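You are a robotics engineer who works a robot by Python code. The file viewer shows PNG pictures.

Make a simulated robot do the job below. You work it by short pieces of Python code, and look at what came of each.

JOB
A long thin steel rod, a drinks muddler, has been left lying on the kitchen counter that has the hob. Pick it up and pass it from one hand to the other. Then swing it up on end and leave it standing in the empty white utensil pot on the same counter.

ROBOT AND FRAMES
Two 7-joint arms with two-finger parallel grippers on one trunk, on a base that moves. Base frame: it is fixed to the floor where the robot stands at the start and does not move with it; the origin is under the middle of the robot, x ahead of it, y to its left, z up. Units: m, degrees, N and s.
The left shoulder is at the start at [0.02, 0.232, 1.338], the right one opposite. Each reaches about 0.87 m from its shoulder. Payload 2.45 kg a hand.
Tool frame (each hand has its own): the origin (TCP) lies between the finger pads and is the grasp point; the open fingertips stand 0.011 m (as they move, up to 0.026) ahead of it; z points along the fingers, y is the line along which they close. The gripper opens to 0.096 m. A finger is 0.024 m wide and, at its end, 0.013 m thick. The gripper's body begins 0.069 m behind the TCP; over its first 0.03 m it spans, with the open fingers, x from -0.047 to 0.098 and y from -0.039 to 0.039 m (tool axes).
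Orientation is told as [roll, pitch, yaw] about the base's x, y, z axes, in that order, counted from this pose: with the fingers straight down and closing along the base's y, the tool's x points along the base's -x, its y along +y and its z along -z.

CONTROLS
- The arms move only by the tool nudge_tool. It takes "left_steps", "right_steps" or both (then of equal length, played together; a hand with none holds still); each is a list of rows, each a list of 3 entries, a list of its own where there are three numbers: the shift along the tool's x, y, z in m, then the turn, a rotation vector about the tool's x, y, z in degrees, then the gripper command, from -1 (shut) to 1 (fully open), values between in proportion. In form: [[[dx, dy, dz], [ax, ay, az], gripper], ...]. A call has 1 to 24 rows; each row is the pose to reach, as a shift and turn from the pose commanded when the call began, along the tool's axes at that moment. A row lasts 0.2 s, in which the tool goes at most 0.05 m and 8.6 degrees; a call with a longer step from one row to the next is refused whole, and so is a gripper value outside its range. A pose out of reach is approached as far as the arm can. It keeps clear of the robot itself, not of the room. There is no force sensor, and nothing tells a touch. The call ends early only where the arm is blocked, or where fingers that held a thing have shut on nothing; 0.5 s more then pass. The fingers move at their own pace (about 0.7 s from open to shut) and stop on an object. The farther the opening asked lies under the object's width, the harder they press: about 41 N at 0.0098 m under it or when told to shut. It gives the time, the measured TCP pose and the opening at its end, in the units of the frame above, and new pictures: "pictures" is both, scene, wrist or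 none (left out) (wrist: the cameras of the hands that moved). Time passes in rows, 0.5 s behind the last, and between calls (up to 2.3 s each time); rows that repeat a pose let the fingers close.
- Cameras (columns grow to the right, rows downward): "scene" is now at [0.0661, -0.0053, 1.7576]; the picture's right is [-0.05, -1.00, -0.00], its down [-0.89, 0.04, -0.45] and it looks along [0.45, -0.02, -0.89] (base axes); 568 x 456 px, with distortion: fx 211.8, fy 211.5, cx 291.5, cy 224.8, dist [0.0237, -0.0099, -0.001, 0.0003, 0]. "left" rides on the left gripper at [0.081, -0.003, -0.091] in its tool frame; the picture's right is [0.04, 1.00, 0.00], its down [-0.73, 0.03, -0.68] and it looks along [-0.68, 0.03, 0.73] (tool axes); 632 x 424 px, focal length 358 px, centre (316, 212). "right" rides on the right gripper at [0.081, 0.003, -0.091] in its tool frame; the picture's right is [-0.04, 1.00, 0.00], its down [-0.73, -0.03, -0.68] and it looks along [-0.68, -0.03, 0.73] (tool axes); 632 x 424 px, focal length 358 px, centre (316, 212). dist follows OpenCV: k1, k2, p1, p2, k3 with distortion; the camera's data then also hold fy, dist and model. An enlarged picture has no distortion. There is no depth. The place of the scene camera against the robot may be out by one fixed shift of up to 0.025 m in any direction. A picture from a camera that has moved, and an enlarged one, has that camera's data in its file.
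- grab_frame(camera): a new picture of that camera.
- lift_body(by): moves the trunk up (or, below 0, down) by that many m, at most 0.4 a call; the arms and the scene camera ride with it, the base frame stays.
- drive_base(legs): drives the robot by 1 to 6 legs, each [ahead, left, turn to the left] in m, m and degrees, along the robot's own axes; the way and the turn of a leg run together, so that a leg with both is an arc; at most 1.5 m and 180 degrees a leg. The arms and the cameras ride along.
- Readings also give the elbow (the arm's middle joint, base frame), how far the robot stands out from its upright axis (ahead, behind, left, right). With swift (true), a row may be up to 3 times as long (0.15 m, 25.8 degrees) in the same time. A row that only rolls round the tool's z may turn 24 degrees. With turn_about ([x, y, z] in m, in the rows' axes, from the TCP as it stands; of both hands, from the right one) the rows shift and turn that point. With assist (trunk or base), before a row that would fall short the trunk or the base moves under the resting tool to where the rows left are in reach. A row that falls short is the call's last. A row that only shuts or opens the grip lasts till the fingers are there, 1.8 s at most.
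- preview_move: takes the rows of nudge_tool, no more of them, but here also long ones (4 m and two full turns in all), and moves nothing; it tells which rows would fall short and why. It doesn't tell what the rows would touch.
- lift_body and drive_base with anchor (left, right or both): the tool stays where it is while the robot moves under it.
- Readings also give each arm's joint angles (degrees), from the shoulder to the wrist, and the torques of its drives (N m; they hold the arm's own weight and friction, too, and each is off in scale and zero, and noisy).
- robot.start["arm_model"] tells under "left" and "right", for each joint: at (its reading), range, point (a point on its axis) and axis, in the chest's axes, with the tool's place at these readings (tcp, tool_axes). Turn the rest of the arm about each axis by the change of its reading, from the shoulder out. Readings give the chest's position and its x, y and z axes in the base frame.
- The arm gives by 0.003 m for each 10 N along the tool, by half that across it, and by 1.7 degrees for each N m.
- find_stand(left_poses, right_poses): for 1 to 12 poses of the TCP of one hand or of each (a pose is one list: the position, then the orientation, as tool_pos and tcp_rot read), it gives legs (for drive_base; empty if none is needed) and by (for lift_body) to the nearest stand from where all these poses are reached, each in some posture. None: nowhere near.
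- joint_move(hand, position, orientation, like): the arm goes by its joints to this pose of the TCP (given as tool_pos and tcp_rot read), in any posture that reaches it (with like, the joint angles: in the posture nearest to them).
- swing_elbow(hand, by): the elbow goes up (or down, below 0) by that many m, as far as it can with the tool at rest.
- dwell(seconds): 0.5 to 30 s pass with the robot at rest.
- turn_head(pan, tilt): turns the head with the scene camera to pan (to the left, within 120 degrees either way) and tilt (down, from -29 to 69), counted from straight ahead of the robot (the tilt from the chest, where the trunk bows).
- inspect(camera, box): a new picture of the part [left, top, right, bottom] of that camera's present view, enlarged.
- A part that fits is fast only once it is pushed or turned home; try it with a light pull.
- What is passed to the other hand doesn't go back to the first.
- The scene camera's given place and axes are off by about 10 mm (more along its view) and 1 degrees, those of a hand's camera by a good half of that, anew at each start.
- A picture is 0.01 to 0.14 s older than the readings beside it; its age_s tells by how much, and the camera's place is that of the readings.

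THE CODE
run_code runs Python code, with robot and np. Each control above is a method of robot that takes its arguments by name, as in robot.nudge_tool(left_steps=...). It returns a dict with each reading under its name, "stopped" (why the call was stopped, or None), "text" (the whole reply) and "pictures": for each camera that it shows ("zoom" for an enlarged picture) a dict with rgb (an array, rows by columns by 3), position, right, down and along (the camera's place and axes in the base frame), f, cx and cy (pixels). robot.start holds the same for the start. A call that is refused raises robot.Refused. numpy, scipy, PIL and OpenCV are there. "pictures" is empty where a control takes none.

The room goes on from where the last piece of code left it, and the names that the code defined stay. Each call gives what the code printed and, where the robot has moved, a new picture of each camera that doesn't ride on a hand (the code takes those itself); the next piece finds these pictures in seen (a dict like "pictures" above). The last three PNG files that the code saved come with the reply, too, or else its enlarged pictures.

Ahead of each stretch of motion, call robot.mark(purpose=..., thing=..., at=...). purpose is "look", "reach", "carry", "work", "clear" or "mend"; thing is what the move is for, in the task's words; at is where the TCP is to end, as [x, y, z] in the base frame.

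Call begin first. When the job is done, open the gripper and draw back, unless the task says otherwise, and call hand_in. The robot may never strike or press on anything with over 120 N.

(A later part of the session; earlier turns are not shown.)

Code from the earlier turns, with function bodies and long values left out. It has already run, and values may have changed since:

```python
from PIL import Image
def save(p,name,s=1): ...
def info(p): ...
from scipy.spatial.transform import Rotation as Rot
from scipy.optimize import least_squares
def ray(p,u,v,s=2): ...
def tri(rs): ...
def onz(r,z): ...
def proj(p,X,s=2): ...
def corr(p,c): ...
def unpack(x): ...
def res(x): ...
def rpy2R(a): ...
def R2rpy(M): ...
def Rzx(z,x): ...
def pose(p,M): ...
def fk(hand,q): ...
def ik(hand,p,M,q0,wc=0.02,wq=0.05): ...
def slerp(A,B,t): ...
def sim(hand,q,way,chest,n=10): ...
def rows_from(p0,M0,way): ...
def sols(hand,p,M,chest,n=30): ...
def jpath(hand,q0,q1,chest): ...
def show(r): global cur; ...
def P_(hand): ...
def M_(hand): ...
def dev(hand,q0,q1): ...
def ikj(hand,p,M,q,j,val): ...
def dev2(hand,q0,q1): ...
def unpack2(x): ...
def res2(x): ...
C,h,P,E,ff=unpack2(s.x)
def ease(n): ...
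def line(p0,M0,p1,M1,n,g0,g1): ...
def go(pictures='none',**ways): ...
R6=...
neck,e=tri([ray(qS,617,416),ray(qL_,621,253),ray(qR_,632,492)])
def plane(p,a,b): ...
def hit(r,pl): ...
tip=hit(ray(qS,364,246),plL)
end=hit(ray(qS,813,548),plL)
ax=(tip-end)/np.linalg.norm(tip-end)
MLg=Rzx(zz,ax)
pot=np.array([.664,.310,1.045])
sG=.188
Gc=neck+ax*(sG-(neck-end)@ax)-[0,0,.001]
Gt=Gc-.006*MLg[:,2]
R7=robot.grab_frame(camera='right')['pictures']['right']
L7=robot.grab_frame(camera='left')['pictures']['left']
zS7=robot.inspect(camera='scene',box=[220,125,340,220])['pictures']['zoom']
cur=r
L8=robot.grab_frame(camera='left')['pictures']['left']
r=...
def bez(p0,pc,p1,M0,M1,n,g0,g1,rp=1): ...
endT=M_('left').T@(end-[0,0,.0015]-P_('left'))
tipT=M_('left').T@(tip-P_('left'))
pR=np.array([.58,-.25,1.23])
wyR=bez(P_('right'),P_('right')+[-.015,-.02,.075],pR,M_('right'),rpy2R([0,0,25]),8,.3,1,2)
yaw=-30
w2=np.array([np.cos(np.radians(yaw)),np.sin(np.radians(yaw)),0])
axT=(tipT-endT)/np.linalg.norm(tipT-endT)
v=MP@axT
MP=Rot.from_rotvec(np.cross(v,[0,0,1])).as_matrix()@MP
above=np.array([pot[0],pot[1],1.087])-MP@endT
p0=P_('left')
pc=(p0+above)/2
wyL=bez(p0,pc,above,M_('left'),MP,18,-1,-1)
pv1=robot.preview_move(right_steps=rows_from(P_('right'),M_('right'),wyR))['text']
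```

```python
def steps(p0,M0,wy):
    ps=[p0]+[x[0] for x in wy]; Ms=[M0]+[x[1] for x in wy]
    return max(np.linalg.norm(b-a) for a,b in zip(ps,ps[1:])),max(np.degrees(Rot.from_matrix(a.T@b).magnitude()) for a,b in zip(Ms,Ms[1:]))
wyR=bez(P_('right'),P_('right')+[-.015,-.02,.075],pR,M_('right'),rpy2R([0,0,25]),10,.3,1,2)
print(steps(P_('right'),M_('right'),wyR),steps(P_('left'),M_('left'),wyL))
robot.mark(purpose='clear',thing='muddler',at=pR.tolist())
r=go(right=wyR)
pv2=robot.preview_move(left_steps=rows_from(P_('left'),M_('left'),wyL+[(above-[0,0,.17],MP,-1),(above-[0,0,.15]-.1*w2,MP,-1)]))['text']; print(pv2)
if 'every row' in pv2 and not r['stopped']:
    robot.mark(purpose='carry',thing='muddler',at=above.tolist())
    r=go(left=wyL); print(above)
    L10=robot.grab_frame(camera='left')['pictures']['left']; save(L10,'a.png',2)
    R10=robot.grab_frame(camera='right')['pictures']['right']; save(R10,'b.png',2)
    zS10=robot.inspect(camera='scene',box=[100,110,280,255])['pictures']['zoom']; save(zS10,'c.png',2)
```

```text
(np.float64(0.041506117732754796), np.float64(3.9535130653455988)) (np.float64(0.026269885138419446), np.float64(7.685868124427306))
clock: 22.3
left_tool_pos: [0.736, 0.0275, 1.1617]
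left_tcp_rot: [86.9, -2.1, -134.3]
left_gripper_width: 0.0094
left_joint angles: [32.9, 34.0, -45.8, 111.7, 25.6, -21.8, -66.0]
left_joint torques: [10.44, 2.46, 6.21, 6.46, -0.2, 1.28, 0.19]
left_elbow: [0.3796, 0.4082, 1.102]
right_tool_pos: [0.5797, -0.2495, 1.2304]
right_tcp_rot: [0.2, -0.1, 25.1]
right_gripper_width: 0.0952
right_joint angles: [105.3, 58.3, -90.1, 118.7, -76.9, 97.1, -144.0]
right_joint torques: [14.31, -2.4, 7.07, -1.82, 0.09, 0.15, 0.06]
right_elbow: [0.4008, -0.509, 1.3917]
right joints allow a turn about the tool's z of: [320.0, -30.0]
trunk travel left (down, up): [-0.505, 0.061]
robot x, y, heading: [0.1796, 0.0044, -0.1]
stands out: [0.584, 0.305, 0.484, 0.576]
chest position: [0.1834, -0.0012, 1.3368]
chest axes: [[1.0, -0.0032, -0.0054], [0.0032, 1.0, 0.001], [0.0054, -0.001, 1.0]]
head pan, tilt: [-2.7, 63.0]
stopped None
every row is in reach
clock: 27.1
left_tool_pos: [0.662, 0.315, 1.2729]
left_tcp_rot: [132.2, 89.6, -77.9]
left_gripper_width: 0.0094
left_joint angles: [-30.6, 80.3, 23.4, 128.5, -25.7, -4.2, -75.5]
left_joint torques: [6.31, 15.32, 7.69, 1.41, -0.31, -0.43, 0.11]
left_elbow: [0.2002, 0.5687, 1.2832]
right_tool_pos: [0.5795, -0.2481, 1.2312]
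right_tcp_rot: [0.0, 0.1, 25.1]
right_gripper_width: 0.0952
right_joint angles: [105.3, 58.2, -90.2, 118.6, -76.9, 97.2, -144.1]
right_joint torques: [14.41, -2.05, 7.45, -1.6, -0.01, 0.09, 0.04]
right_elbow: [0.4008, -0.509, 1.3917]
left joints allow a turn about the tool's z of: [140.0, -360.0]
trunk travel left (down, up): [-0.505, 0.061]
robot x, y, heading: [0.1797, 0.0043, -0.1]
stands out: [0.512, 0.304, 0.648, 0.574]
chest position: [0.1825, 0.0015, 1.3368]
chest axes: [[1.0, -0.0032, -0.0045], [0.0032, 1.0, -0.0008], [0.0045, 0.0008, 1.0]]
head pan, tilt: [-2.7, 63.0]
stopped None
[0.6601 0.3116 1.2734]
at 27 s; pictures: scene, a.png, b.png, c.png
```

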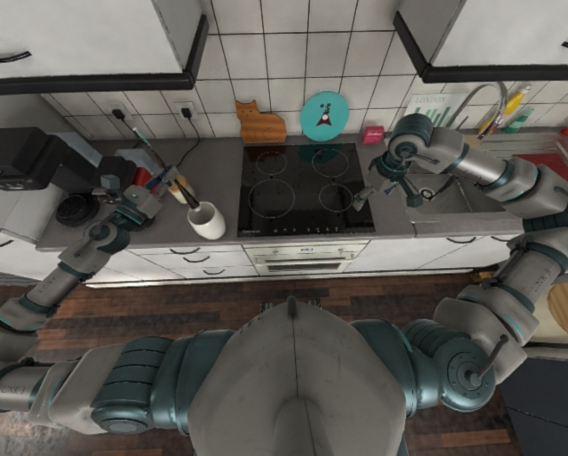

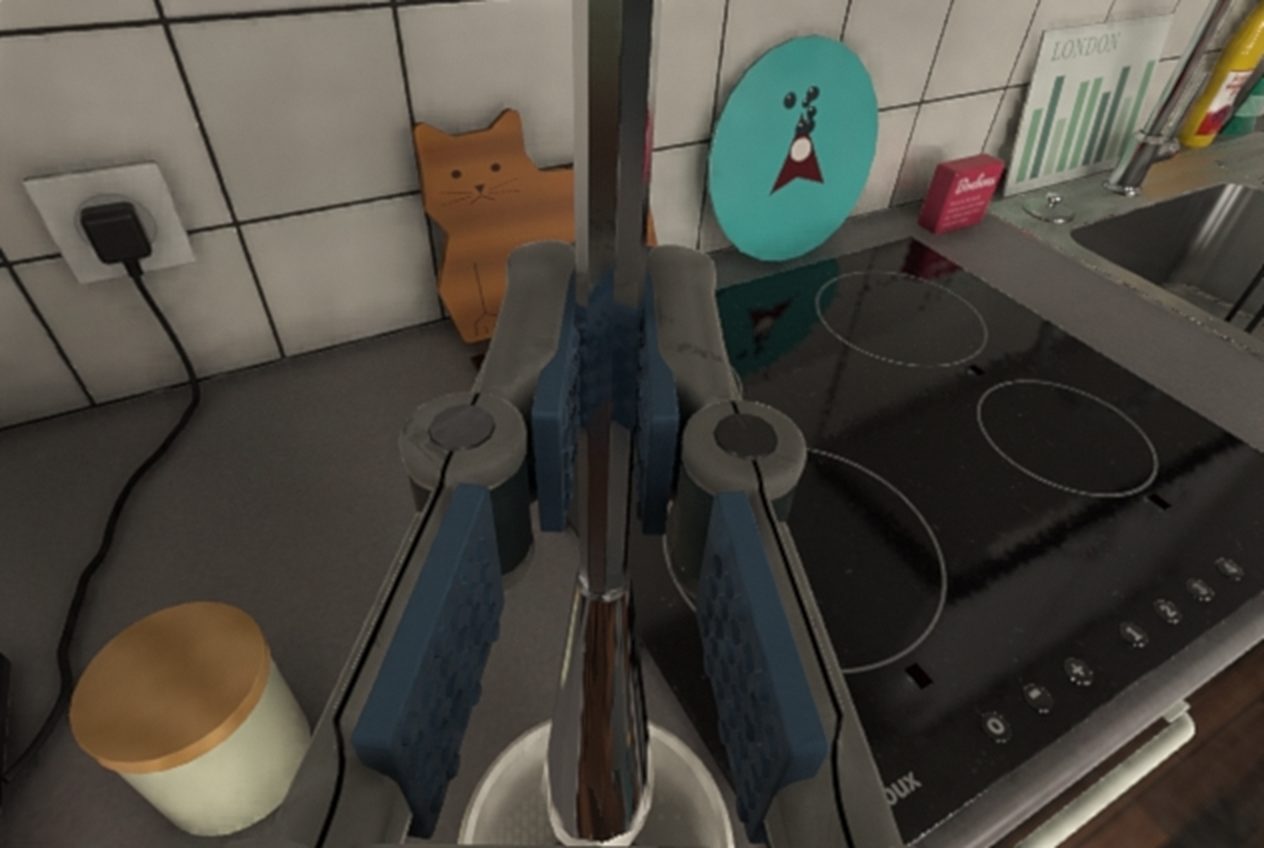

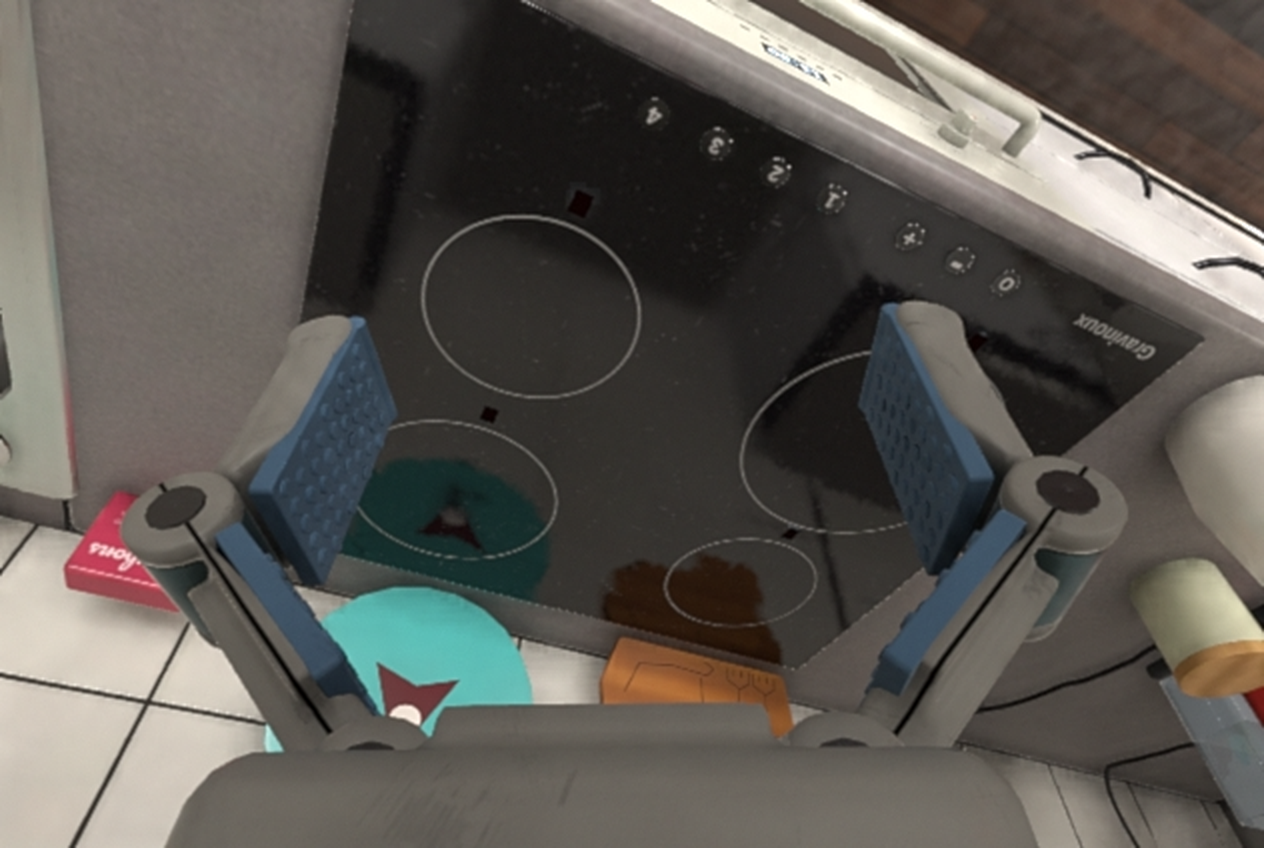

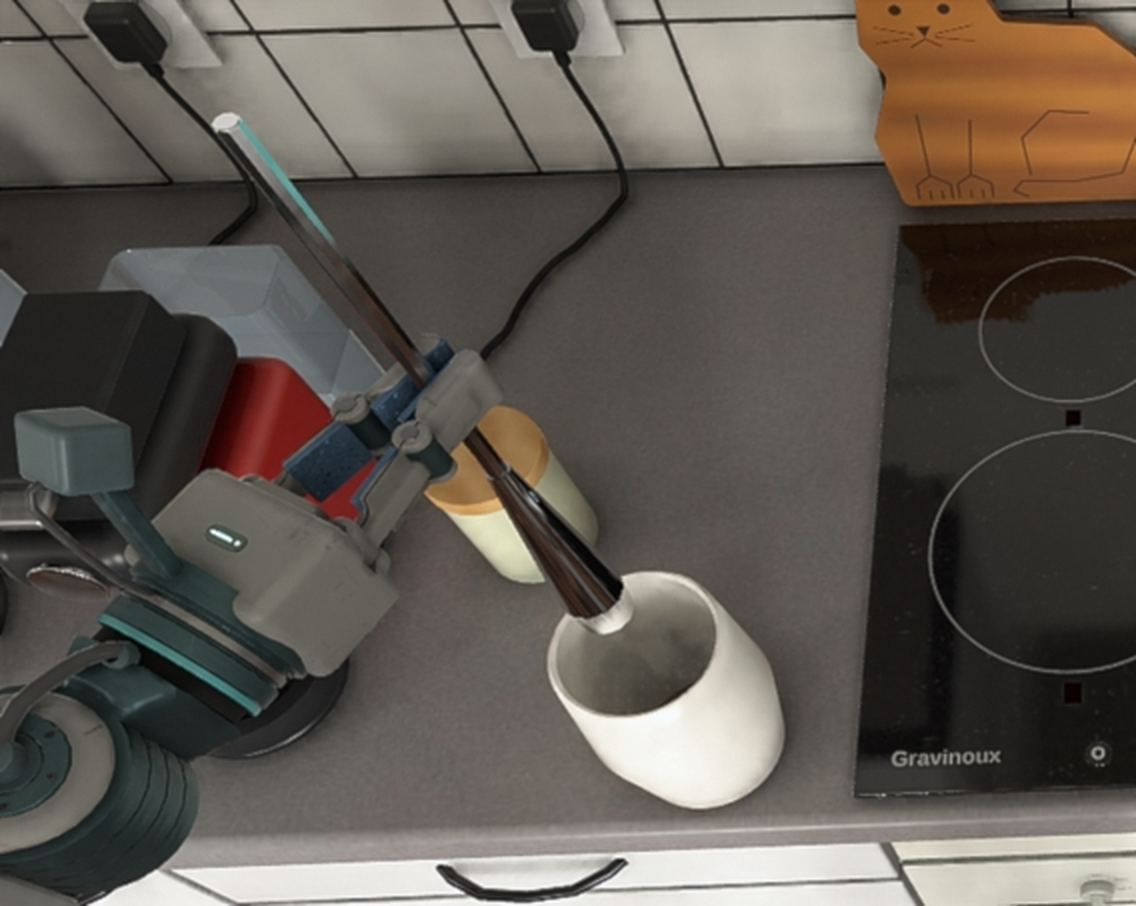

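```python
from PIL import ImageDraw
def overlay(p,c,name,curves):
    save(p,name,2); im=Image.open(name); d=ImageDraw.Draw(im); q=corr(p,C[c])
    for X,col in curves:
        for x,y in np.atleast_2d(proj(q,X)): d.ellipse([x-1.5,y-1.5,x+1.5,y+1.5],fill=col)
    im.save(name)
def circ(c,r,n=36):
    t=np.linspace(0,2*np.pi,n,endpoint=False); return np.array(c)+r*np.stack([np.cos(t),np.sin(t),0*t],1)
eW=P_('left')+M_('left')@endT; tW=P_('left')+M_('left')@tipT; print(eW,tW)
zS11=robot.inspect(camera='scene',box=[168,185,238,245])['pictures']['zoom']
cv=[(circ(pot,.046),'red'),(circ(eW,.015,16),'lime'),(tW,'lime'),(circ([*pot[:2],.91],.05),'blue')]
overlay(zS11,'S','a.png',cv); overlay(L10,'L','b.png',cv); overlay(R6,'R','c.png',cv[:1]+cv[3:])
print(proj(corr(zS10,C['S']),tW))
print('counter at wall',tri([ray(corr(zS10,C['S']),539,172),ray(corr(L10,C['L']),96,404)]),tri([ray(corr(zS10,C['S']),722,169),ray(corr(L10,C['L']),285,358)]))
```

```text
[0.6656 0.3126 1.0866] [0.6662 0.3139 1.4135]
[224.2316 123.1364]
counter at wall (array([1.2165, 0.5085, 0.9146]), array([0.0012, 0.0012])) (array([1.2164, 0.3542, 0.9102]), array([0.002, 0.002]))
at 27 s; pictures: a.png, b.png, c.png
```

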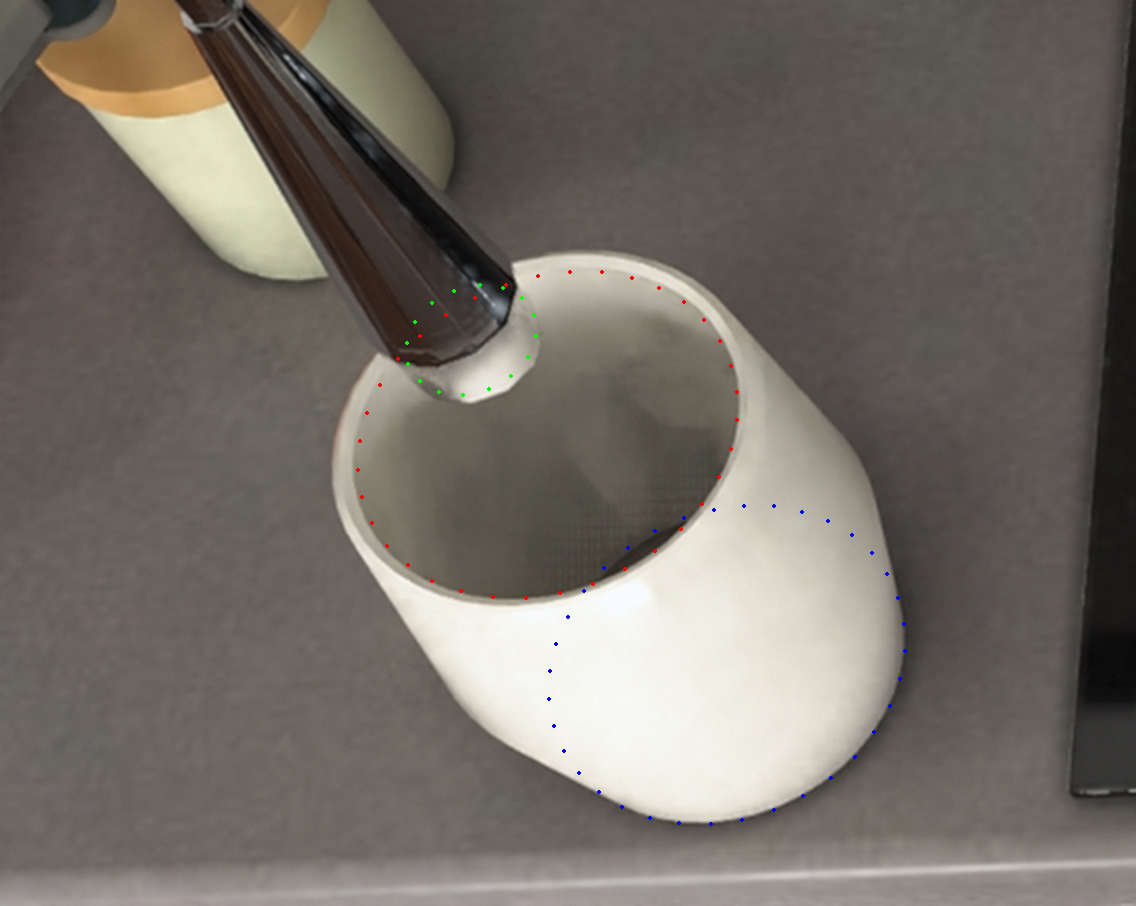

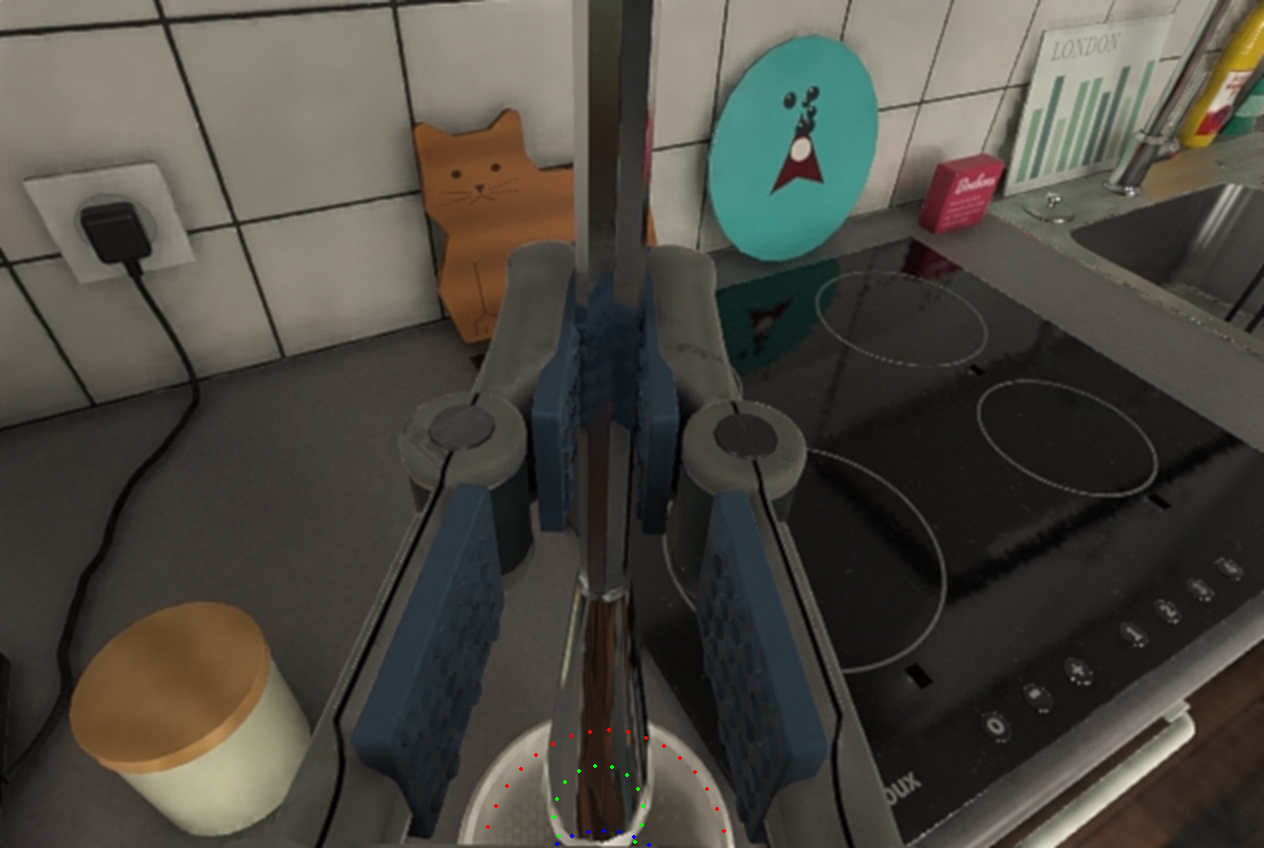

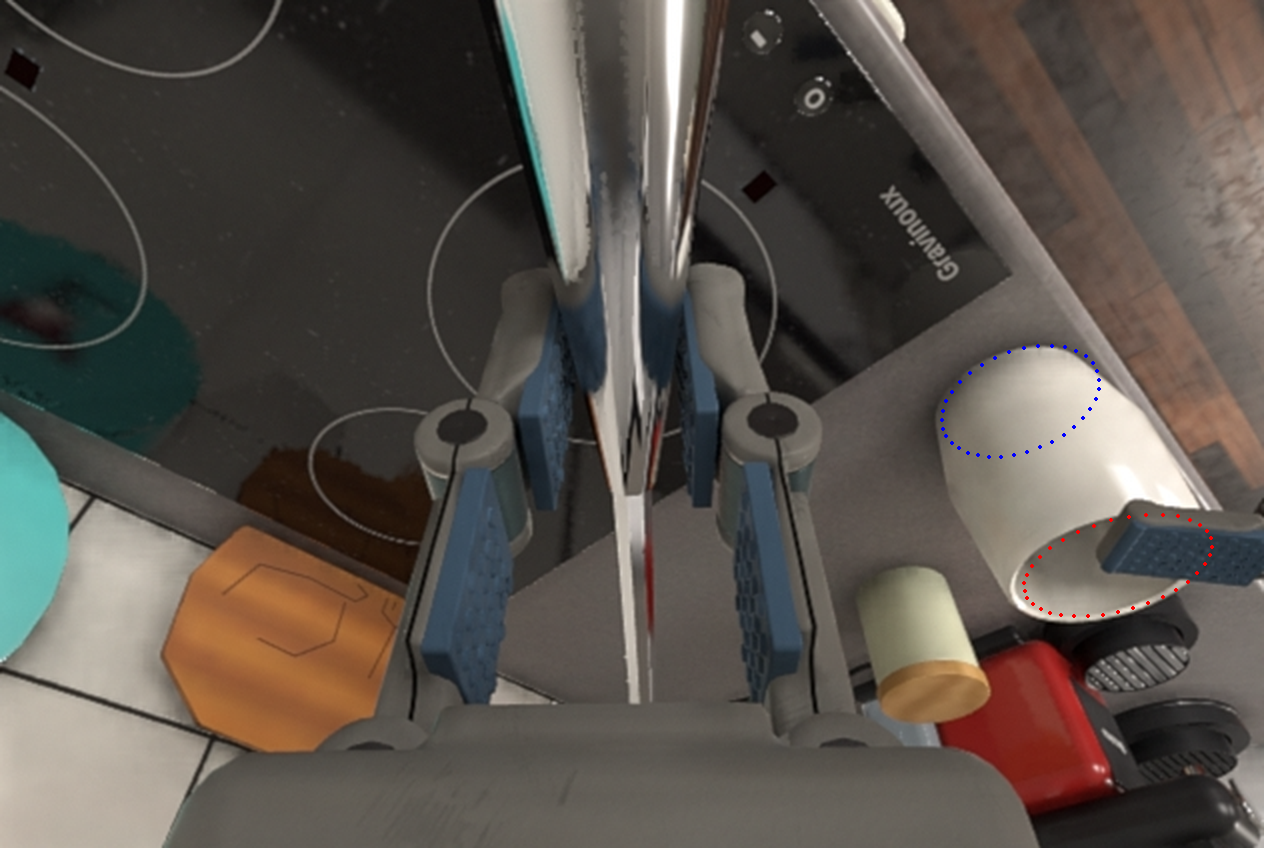

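```python
down=np.array([.666,.312,.917])-MP@endT
wy=line(P_('left'),M_('left'),down,MP,11,-1,-1)
pv=robot.preview_move(left_steps=rows_from(P_('left'),M_('left'),wy))['text']; print(pv,down)
if 'every row' in pv:
    robot.mark(purpose='carry',thing='muddler',at=down.tolist())
    r=go(left=wy)
    print(P_('left')+M_('left')@endT,M_('left')@axT)
    L12=robot.grab_frame(camera='left')['pictures']['left']; save(L12,'a.png',2)
    zS12=robot.inspect(camera='scene',box=[130,145,260,250])['pictures']['zoom']; save(zS12,'b.png',2)
```

```text
every row is in reach [0.6621 0.3136 1.1034]
clock: 30.3
left_tool_pos: [0.6609, 0.3139, 1.1033]
left_tcp_rot: [128.7, 89.8, -81.8]
left_gripper_width: 0.0094
left_joint angles: [-15.3, 52.0, -0.8, 114.5, -37.1, 10.6, -93.7]
left_joint torques: [4.64, 14.45, 5.85, 5.4, 0.21, -0.05, 0.06]
left_elbow: [0.175, 0.5007, 1.1237]
right_tool_pos: [0.5794, -0.2485, 1.2312]
right_tcp_rot: [0.0, 0.0, 25.1]
right_gripper_width: 0.0952
right_joint angles: [105.3, 58.2, -90.2, 118.6, -76.9, 97.2, -144.1]
right_joint torques: [14.17, -2.03, 7.36, -1.58, 0.03, 0.09, 0.0]
right_elbow: [0.4008, -0.509, 1.3917]
left joints allow a turn about the tool's z of: [110.0, -360.0]
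trunk travel left (down, up): [-0.505, 0.061]
robot x, y, heading: [0.1797, 0.0043, -0.1]
stands out: [0.511, 0.304, 0.582, 0.574]
chest position: [0.1822, 0.001, 1.3367]
chest axes: [[1.0, -0.0032, -0.0043], [0.0032, 1.0, -0.0005], [0.0043, 0.0005, 1.0]]
head pan, tilt: [-2.7, 63.0]
stopped None
[0.6643 0.3121 0.9169] [0.0027 0.0005 1.    ]
at 30 s; pictures: scene, a.png, b.png
```

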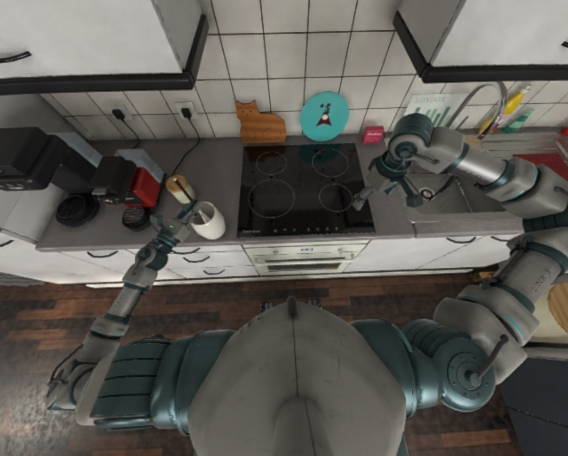

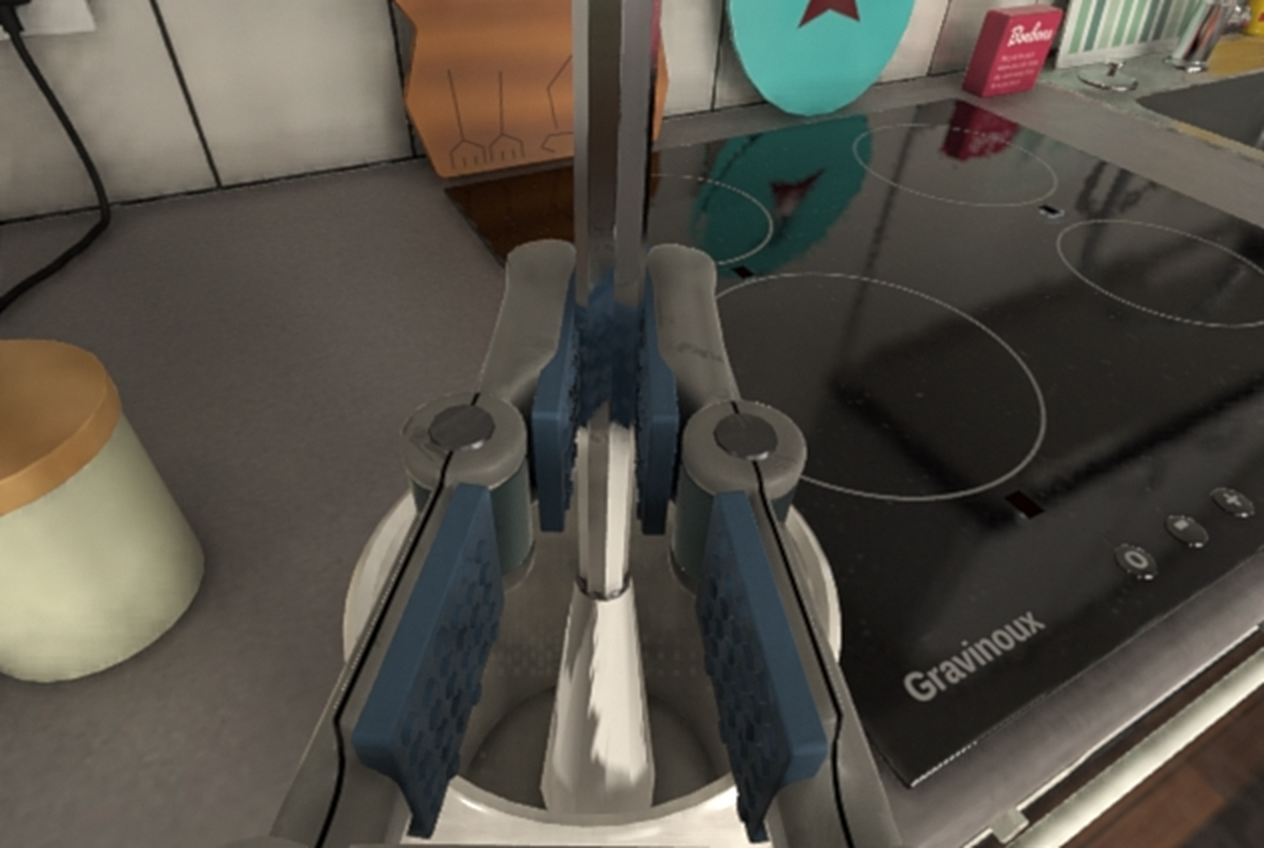

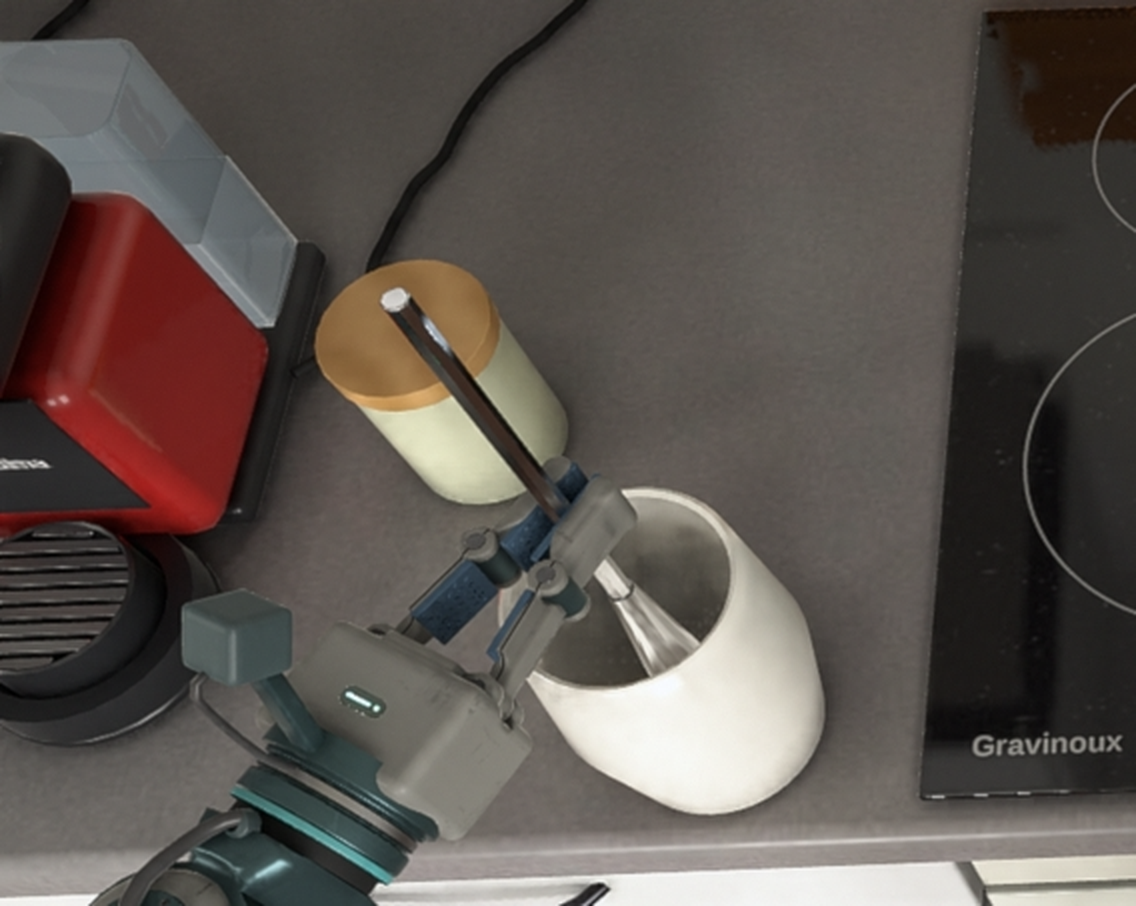

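```python
rl=[ray(corr(L12,C['L']),*uv) for uv in [(475,762),(500,722),(555,692),(650,697),(690,725),(712,765)]]+[ray(corr(zS11,C['S']),*uv) for uv in [(605,573),(640,545),(683,524)]]
f=least_squares(lambda a:np.r_[[np.linalg.norm(onz(r_,a[2])[:2]-a[:2])-a[3] for r_ in rl],.5*(a[0]-.6655),.5*(a[1]-.311)],[.665,.311,.915,.045]); print(f.x,f.fun)
def grav(q):
    t,Rm,pts,axs=fk('left',np.array(q)); up=np.array([0,0,1.])
    X=[(pts[3],2),(pts[5],3),(t,5)]
    return np.array([[axs[j]@np.cross(x-pts[j],up) if j<=k else 0 for x,k in X] for j in range(6)])
data=[([32.7,34,-45.7,111.8,25.5,-21.8,-66.1],[11.05,2.98,6.4,6.39,-.23,1.19]),([32.9,34,-45.8,111.7,25.6,-21.8,-66],[10.44,2.46,6.21,6.46,-.2,1.28]),([-30.6,80.3,23.4,128.5,-25.7,-4.2,-75.5],[6.31,15.32,7.69,1.41,-.31,-.43])]
A=np.vstack([grav(q) for q,_ in data]); b=np.concatenate([t for _,t in data]); m=np.linalg.lstsq(A,b,rcond=None)[0]
print(m,(A@m-b).reshape(3,6)); g=grav(cur['left_joint angles']); print(g@m,cur['left_joint torques'],g[:,2])
```

```text
[0.668  0.3123 0.9056 0.0471] [-0.0003  0.0013 -0.0001  0.0002  0.0006 -0.001   0.0002 -0.0002 -0.0006  0.0013  0.0007]
[32.4311 11.7198  5.7312] [[ 2.2914  0.2096 -0.6563 -1.9287  0.0658 -0.0934]
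 [ 2.9395  0.7192 -0.4526 -2.0091  0.0357 -0.1837]
 [-0.3813 -3.5037 -0.6764 -0.1138  0.2264  0.1333]]
[ 5.0676 11.0037  5.8275  4.3777  0.2178  0.0766] [4.64, 14.45, 5.85, 5.4, 0.21, -0.05, 0.06] [0.4588 0.0791 0.3745 0.3401 0.038  0.0134]
at 30 s; pictures: none, as the robot has not moved
```

```python
robot.mark(purpose='carry',thing='muddler',at=(down-[0,0,.004]).tolist())
r=robot.nudge_tool(left_steps=[[[-.002,0,0],[0,0,0],-1],[[-.004,0,0],[0,0,0],-1]]); cur=r
print(r['left_tool_pos'],r['left_joint torques'],r['left_joint angles'],M_('left')@axT,r['stopped'])
L13=robot.grab_frame(camera='left')['pictures']['left']; save(L13,'a.png',2)
```

```text
[0.66, 0.3133, 1.1023] [1.99, 15.16, 2.97, 3.03, -0.24, -0.25, 0.18] [-15.2, 51.7, -0.8, 114.2, -37.2, 10.9, -93.9] [-0.0019  0.0018  1.    ] None
at 31 s; pictures: scene, a.png
```

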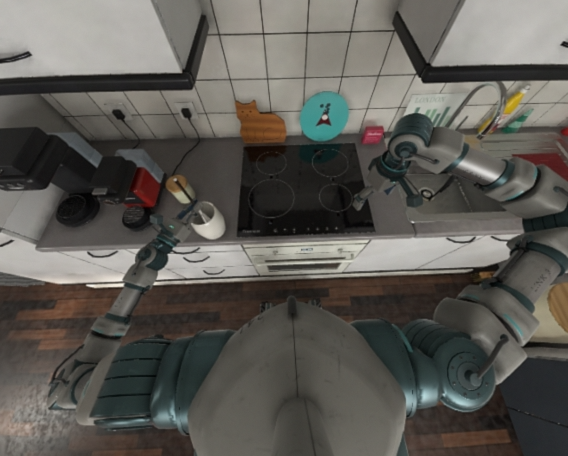

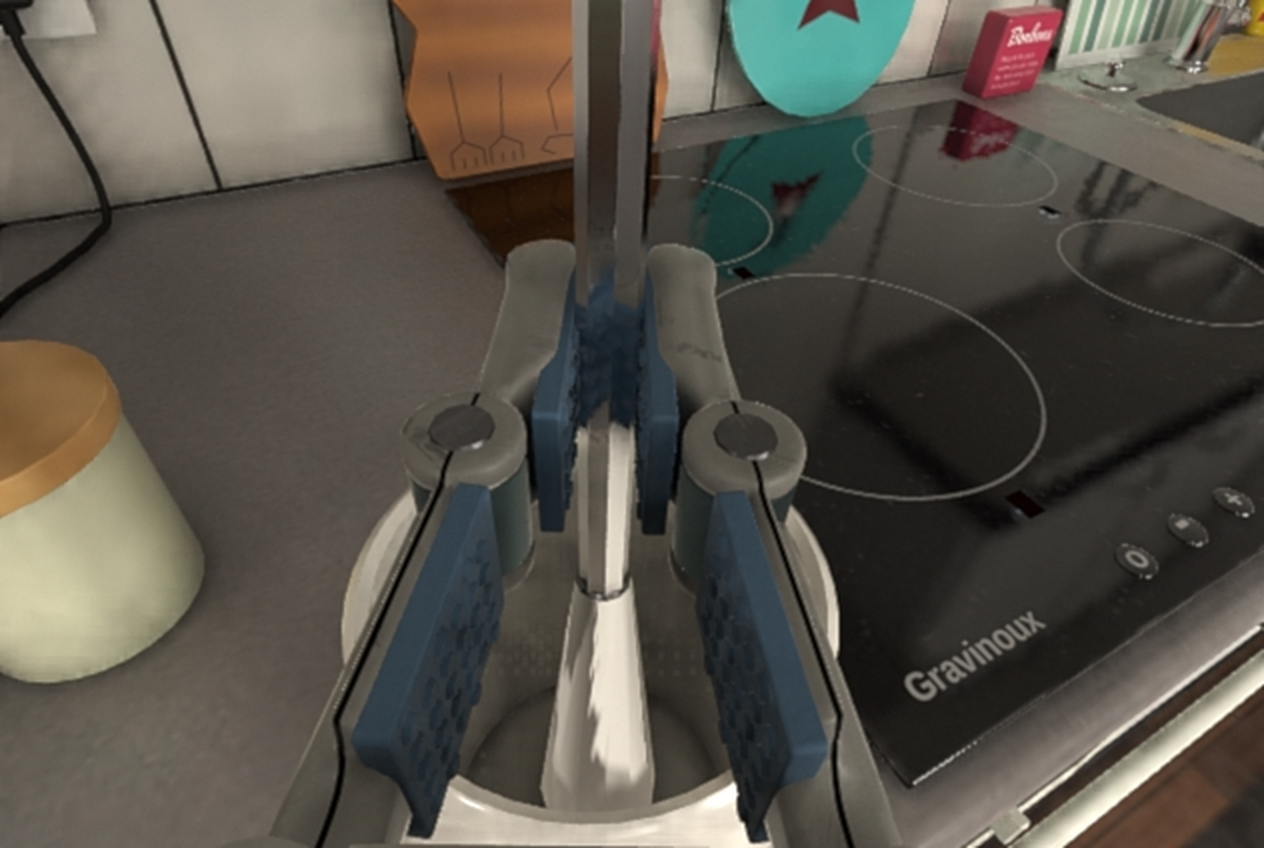

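```python
back=[[[float(.03*t),0,float(-.12*t)],[0,0,0],1] for t in ease(6)]
pv=robot.preview_move(left_steps=back)['text']; print(pv)
if 'every row' in pv:
    robot.mark(purpose='clear',thing='muddler',at=(P_('left')+M_('left')@[.03,0,-.12]).tolist())
    r=robot.nudge_tool(left_steps=[[[0,0,0],[0,0,0],1]]+back); show(r)
    L14=robot.grab_frame(camera='left')['pictures']['left']; save(L14,'a.png',2)
    zS14=robot.inspect(camera='scene',box=[130,145,260,250])['pictures']['zoom']; save(zS14,'b.png',2)
    zS15=robot.inspect(camera='scene',box=[220,130,390,265])['pictures']['zoom']; save(zS15,'c.png',2)
```

```text
every row is in reach
clock: 33.7
left_tool_pos: [0.5583, 0.3741, 1.1275]
left_tcp_rot: [-164.4, 89.8, -14.5]
left_gripper_width: 0.0957
left_joint angles: [-44.2, 45.6, 29.5, 123.4, -34.5, 24.1, -93.7]
left_joint torques: [1.49, 11.64, 5.59, 5.13, 0.75, 0.09, 0.08]
left_elbow: [0.0607, 0.4883, 1.1578]
right_tool_pos: [0.579, -0.2483, 1.231]
right_tcp_rot: [0.0, 0.1, 25.1]
right_gripper_width: 0.0952
right_joint angles: [105.2, 58.1, -90.2, 118.4, -76.9, 97.2, -144.2]
right_joint torques: [14.53, -2.54, 7.43, -1.72, -0.02, 0.07, 0.04]
right_elbow: [0.3978, -0.5089, 1.3915]
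left joints allow a turn about the tool's z of: [110.0, -330.0]
trunk travel left (down, up): [-0.505, 0.061]
robot x, y, heading: [0.1796, 0.0043, -0.1]
stands out: [0.452, 0.305, 0.564, 0.574]
chest position: [0.1824, 0.0001, 1.3364]
chest axes: [[1.0, -0.0032, -0.0039], [0.0032, 1.0, -0.0006], [0.0039, 0.0006, 1.0]]
head pan, tilt: [-2.7, 63.0]
at 34 s; pictures: scene, a.png, b.png, c.png
```

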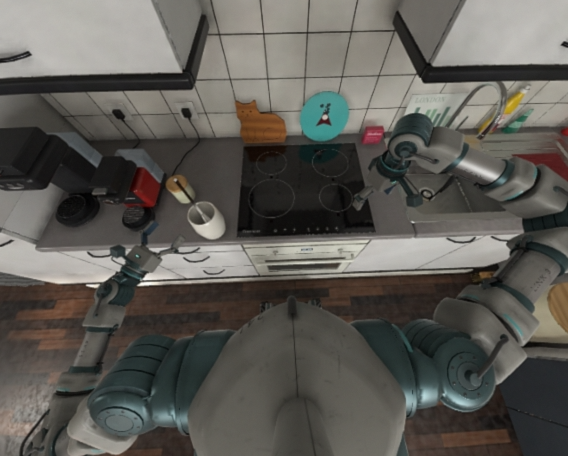

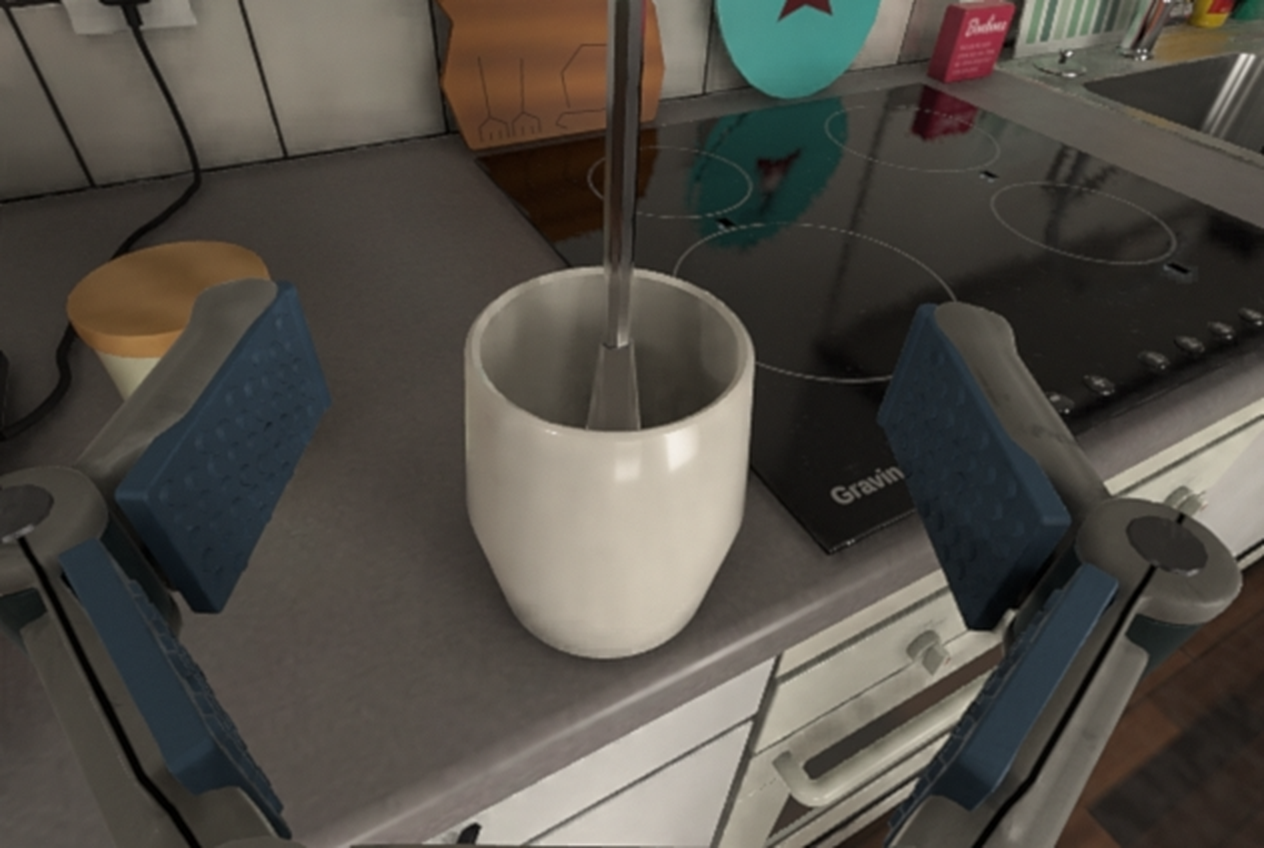

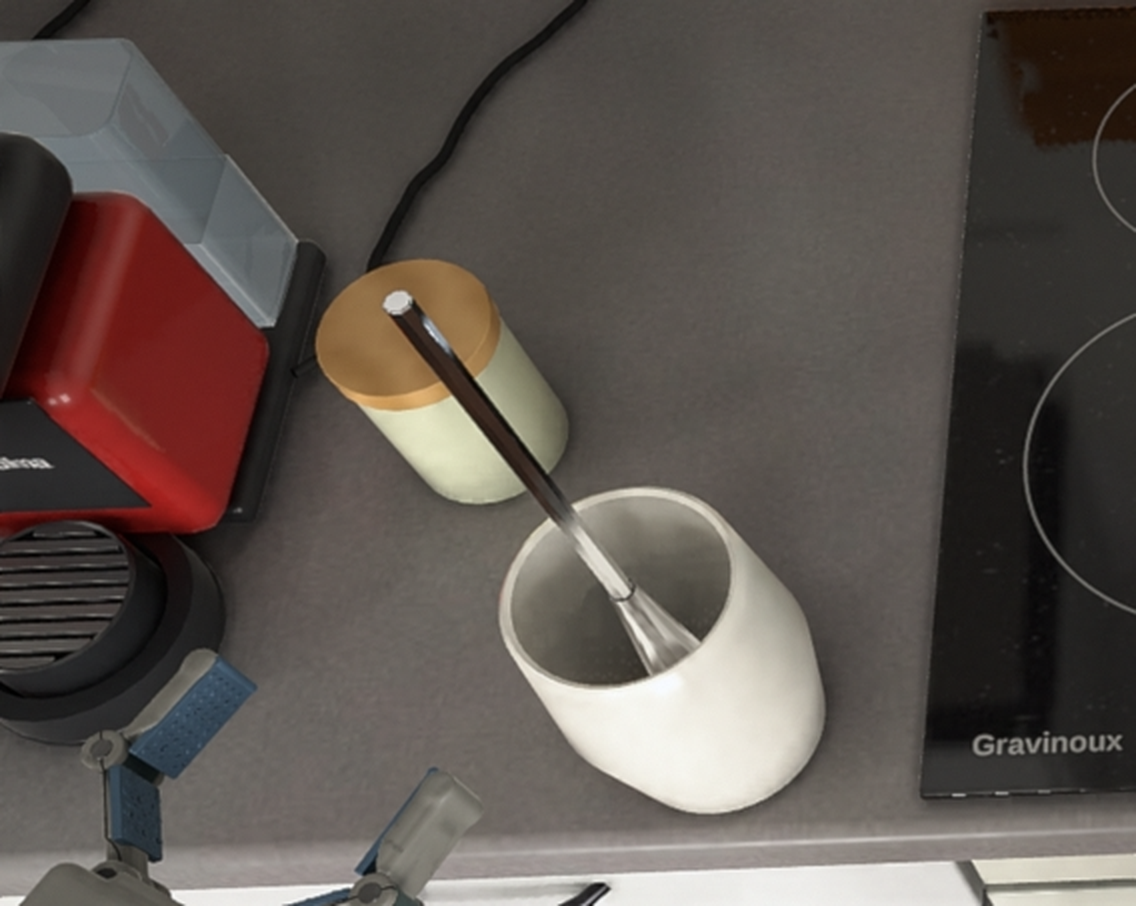

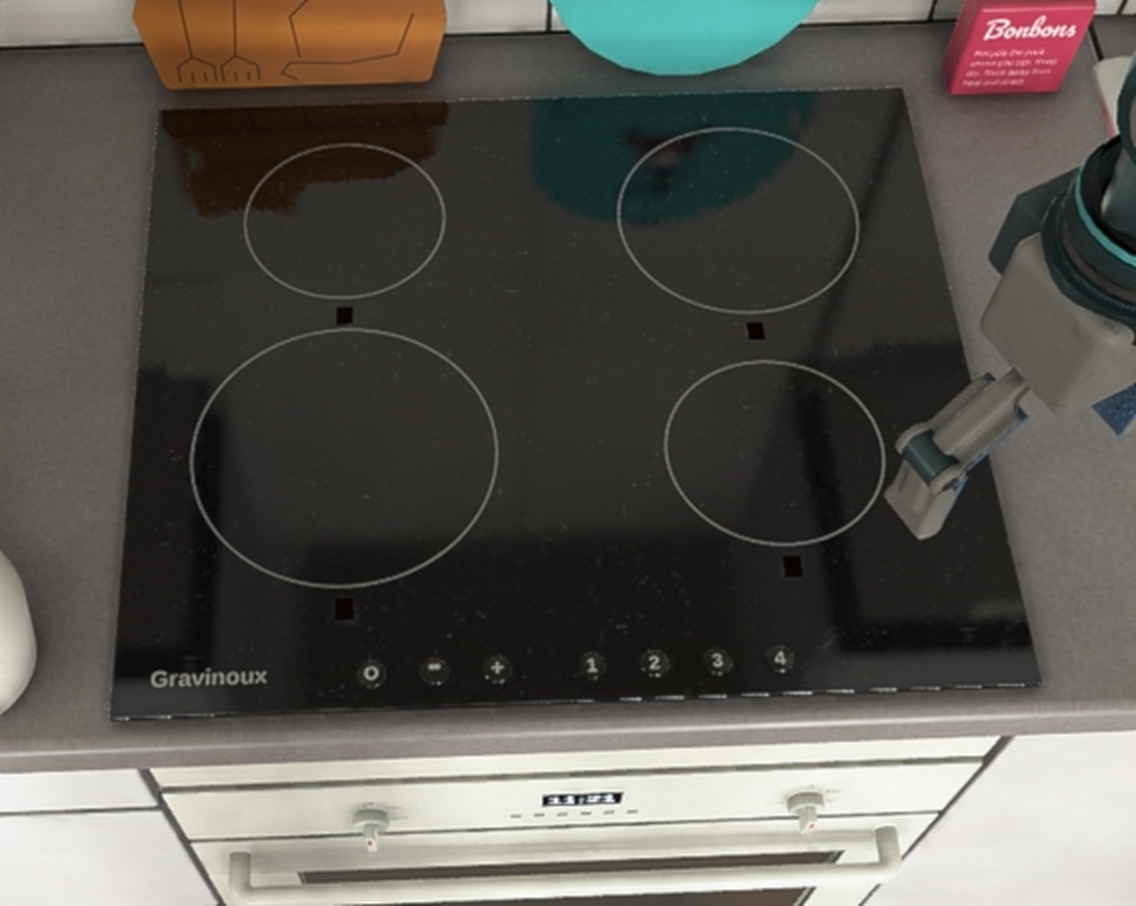

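Request:
hand_in()

```text
Handed in.
```

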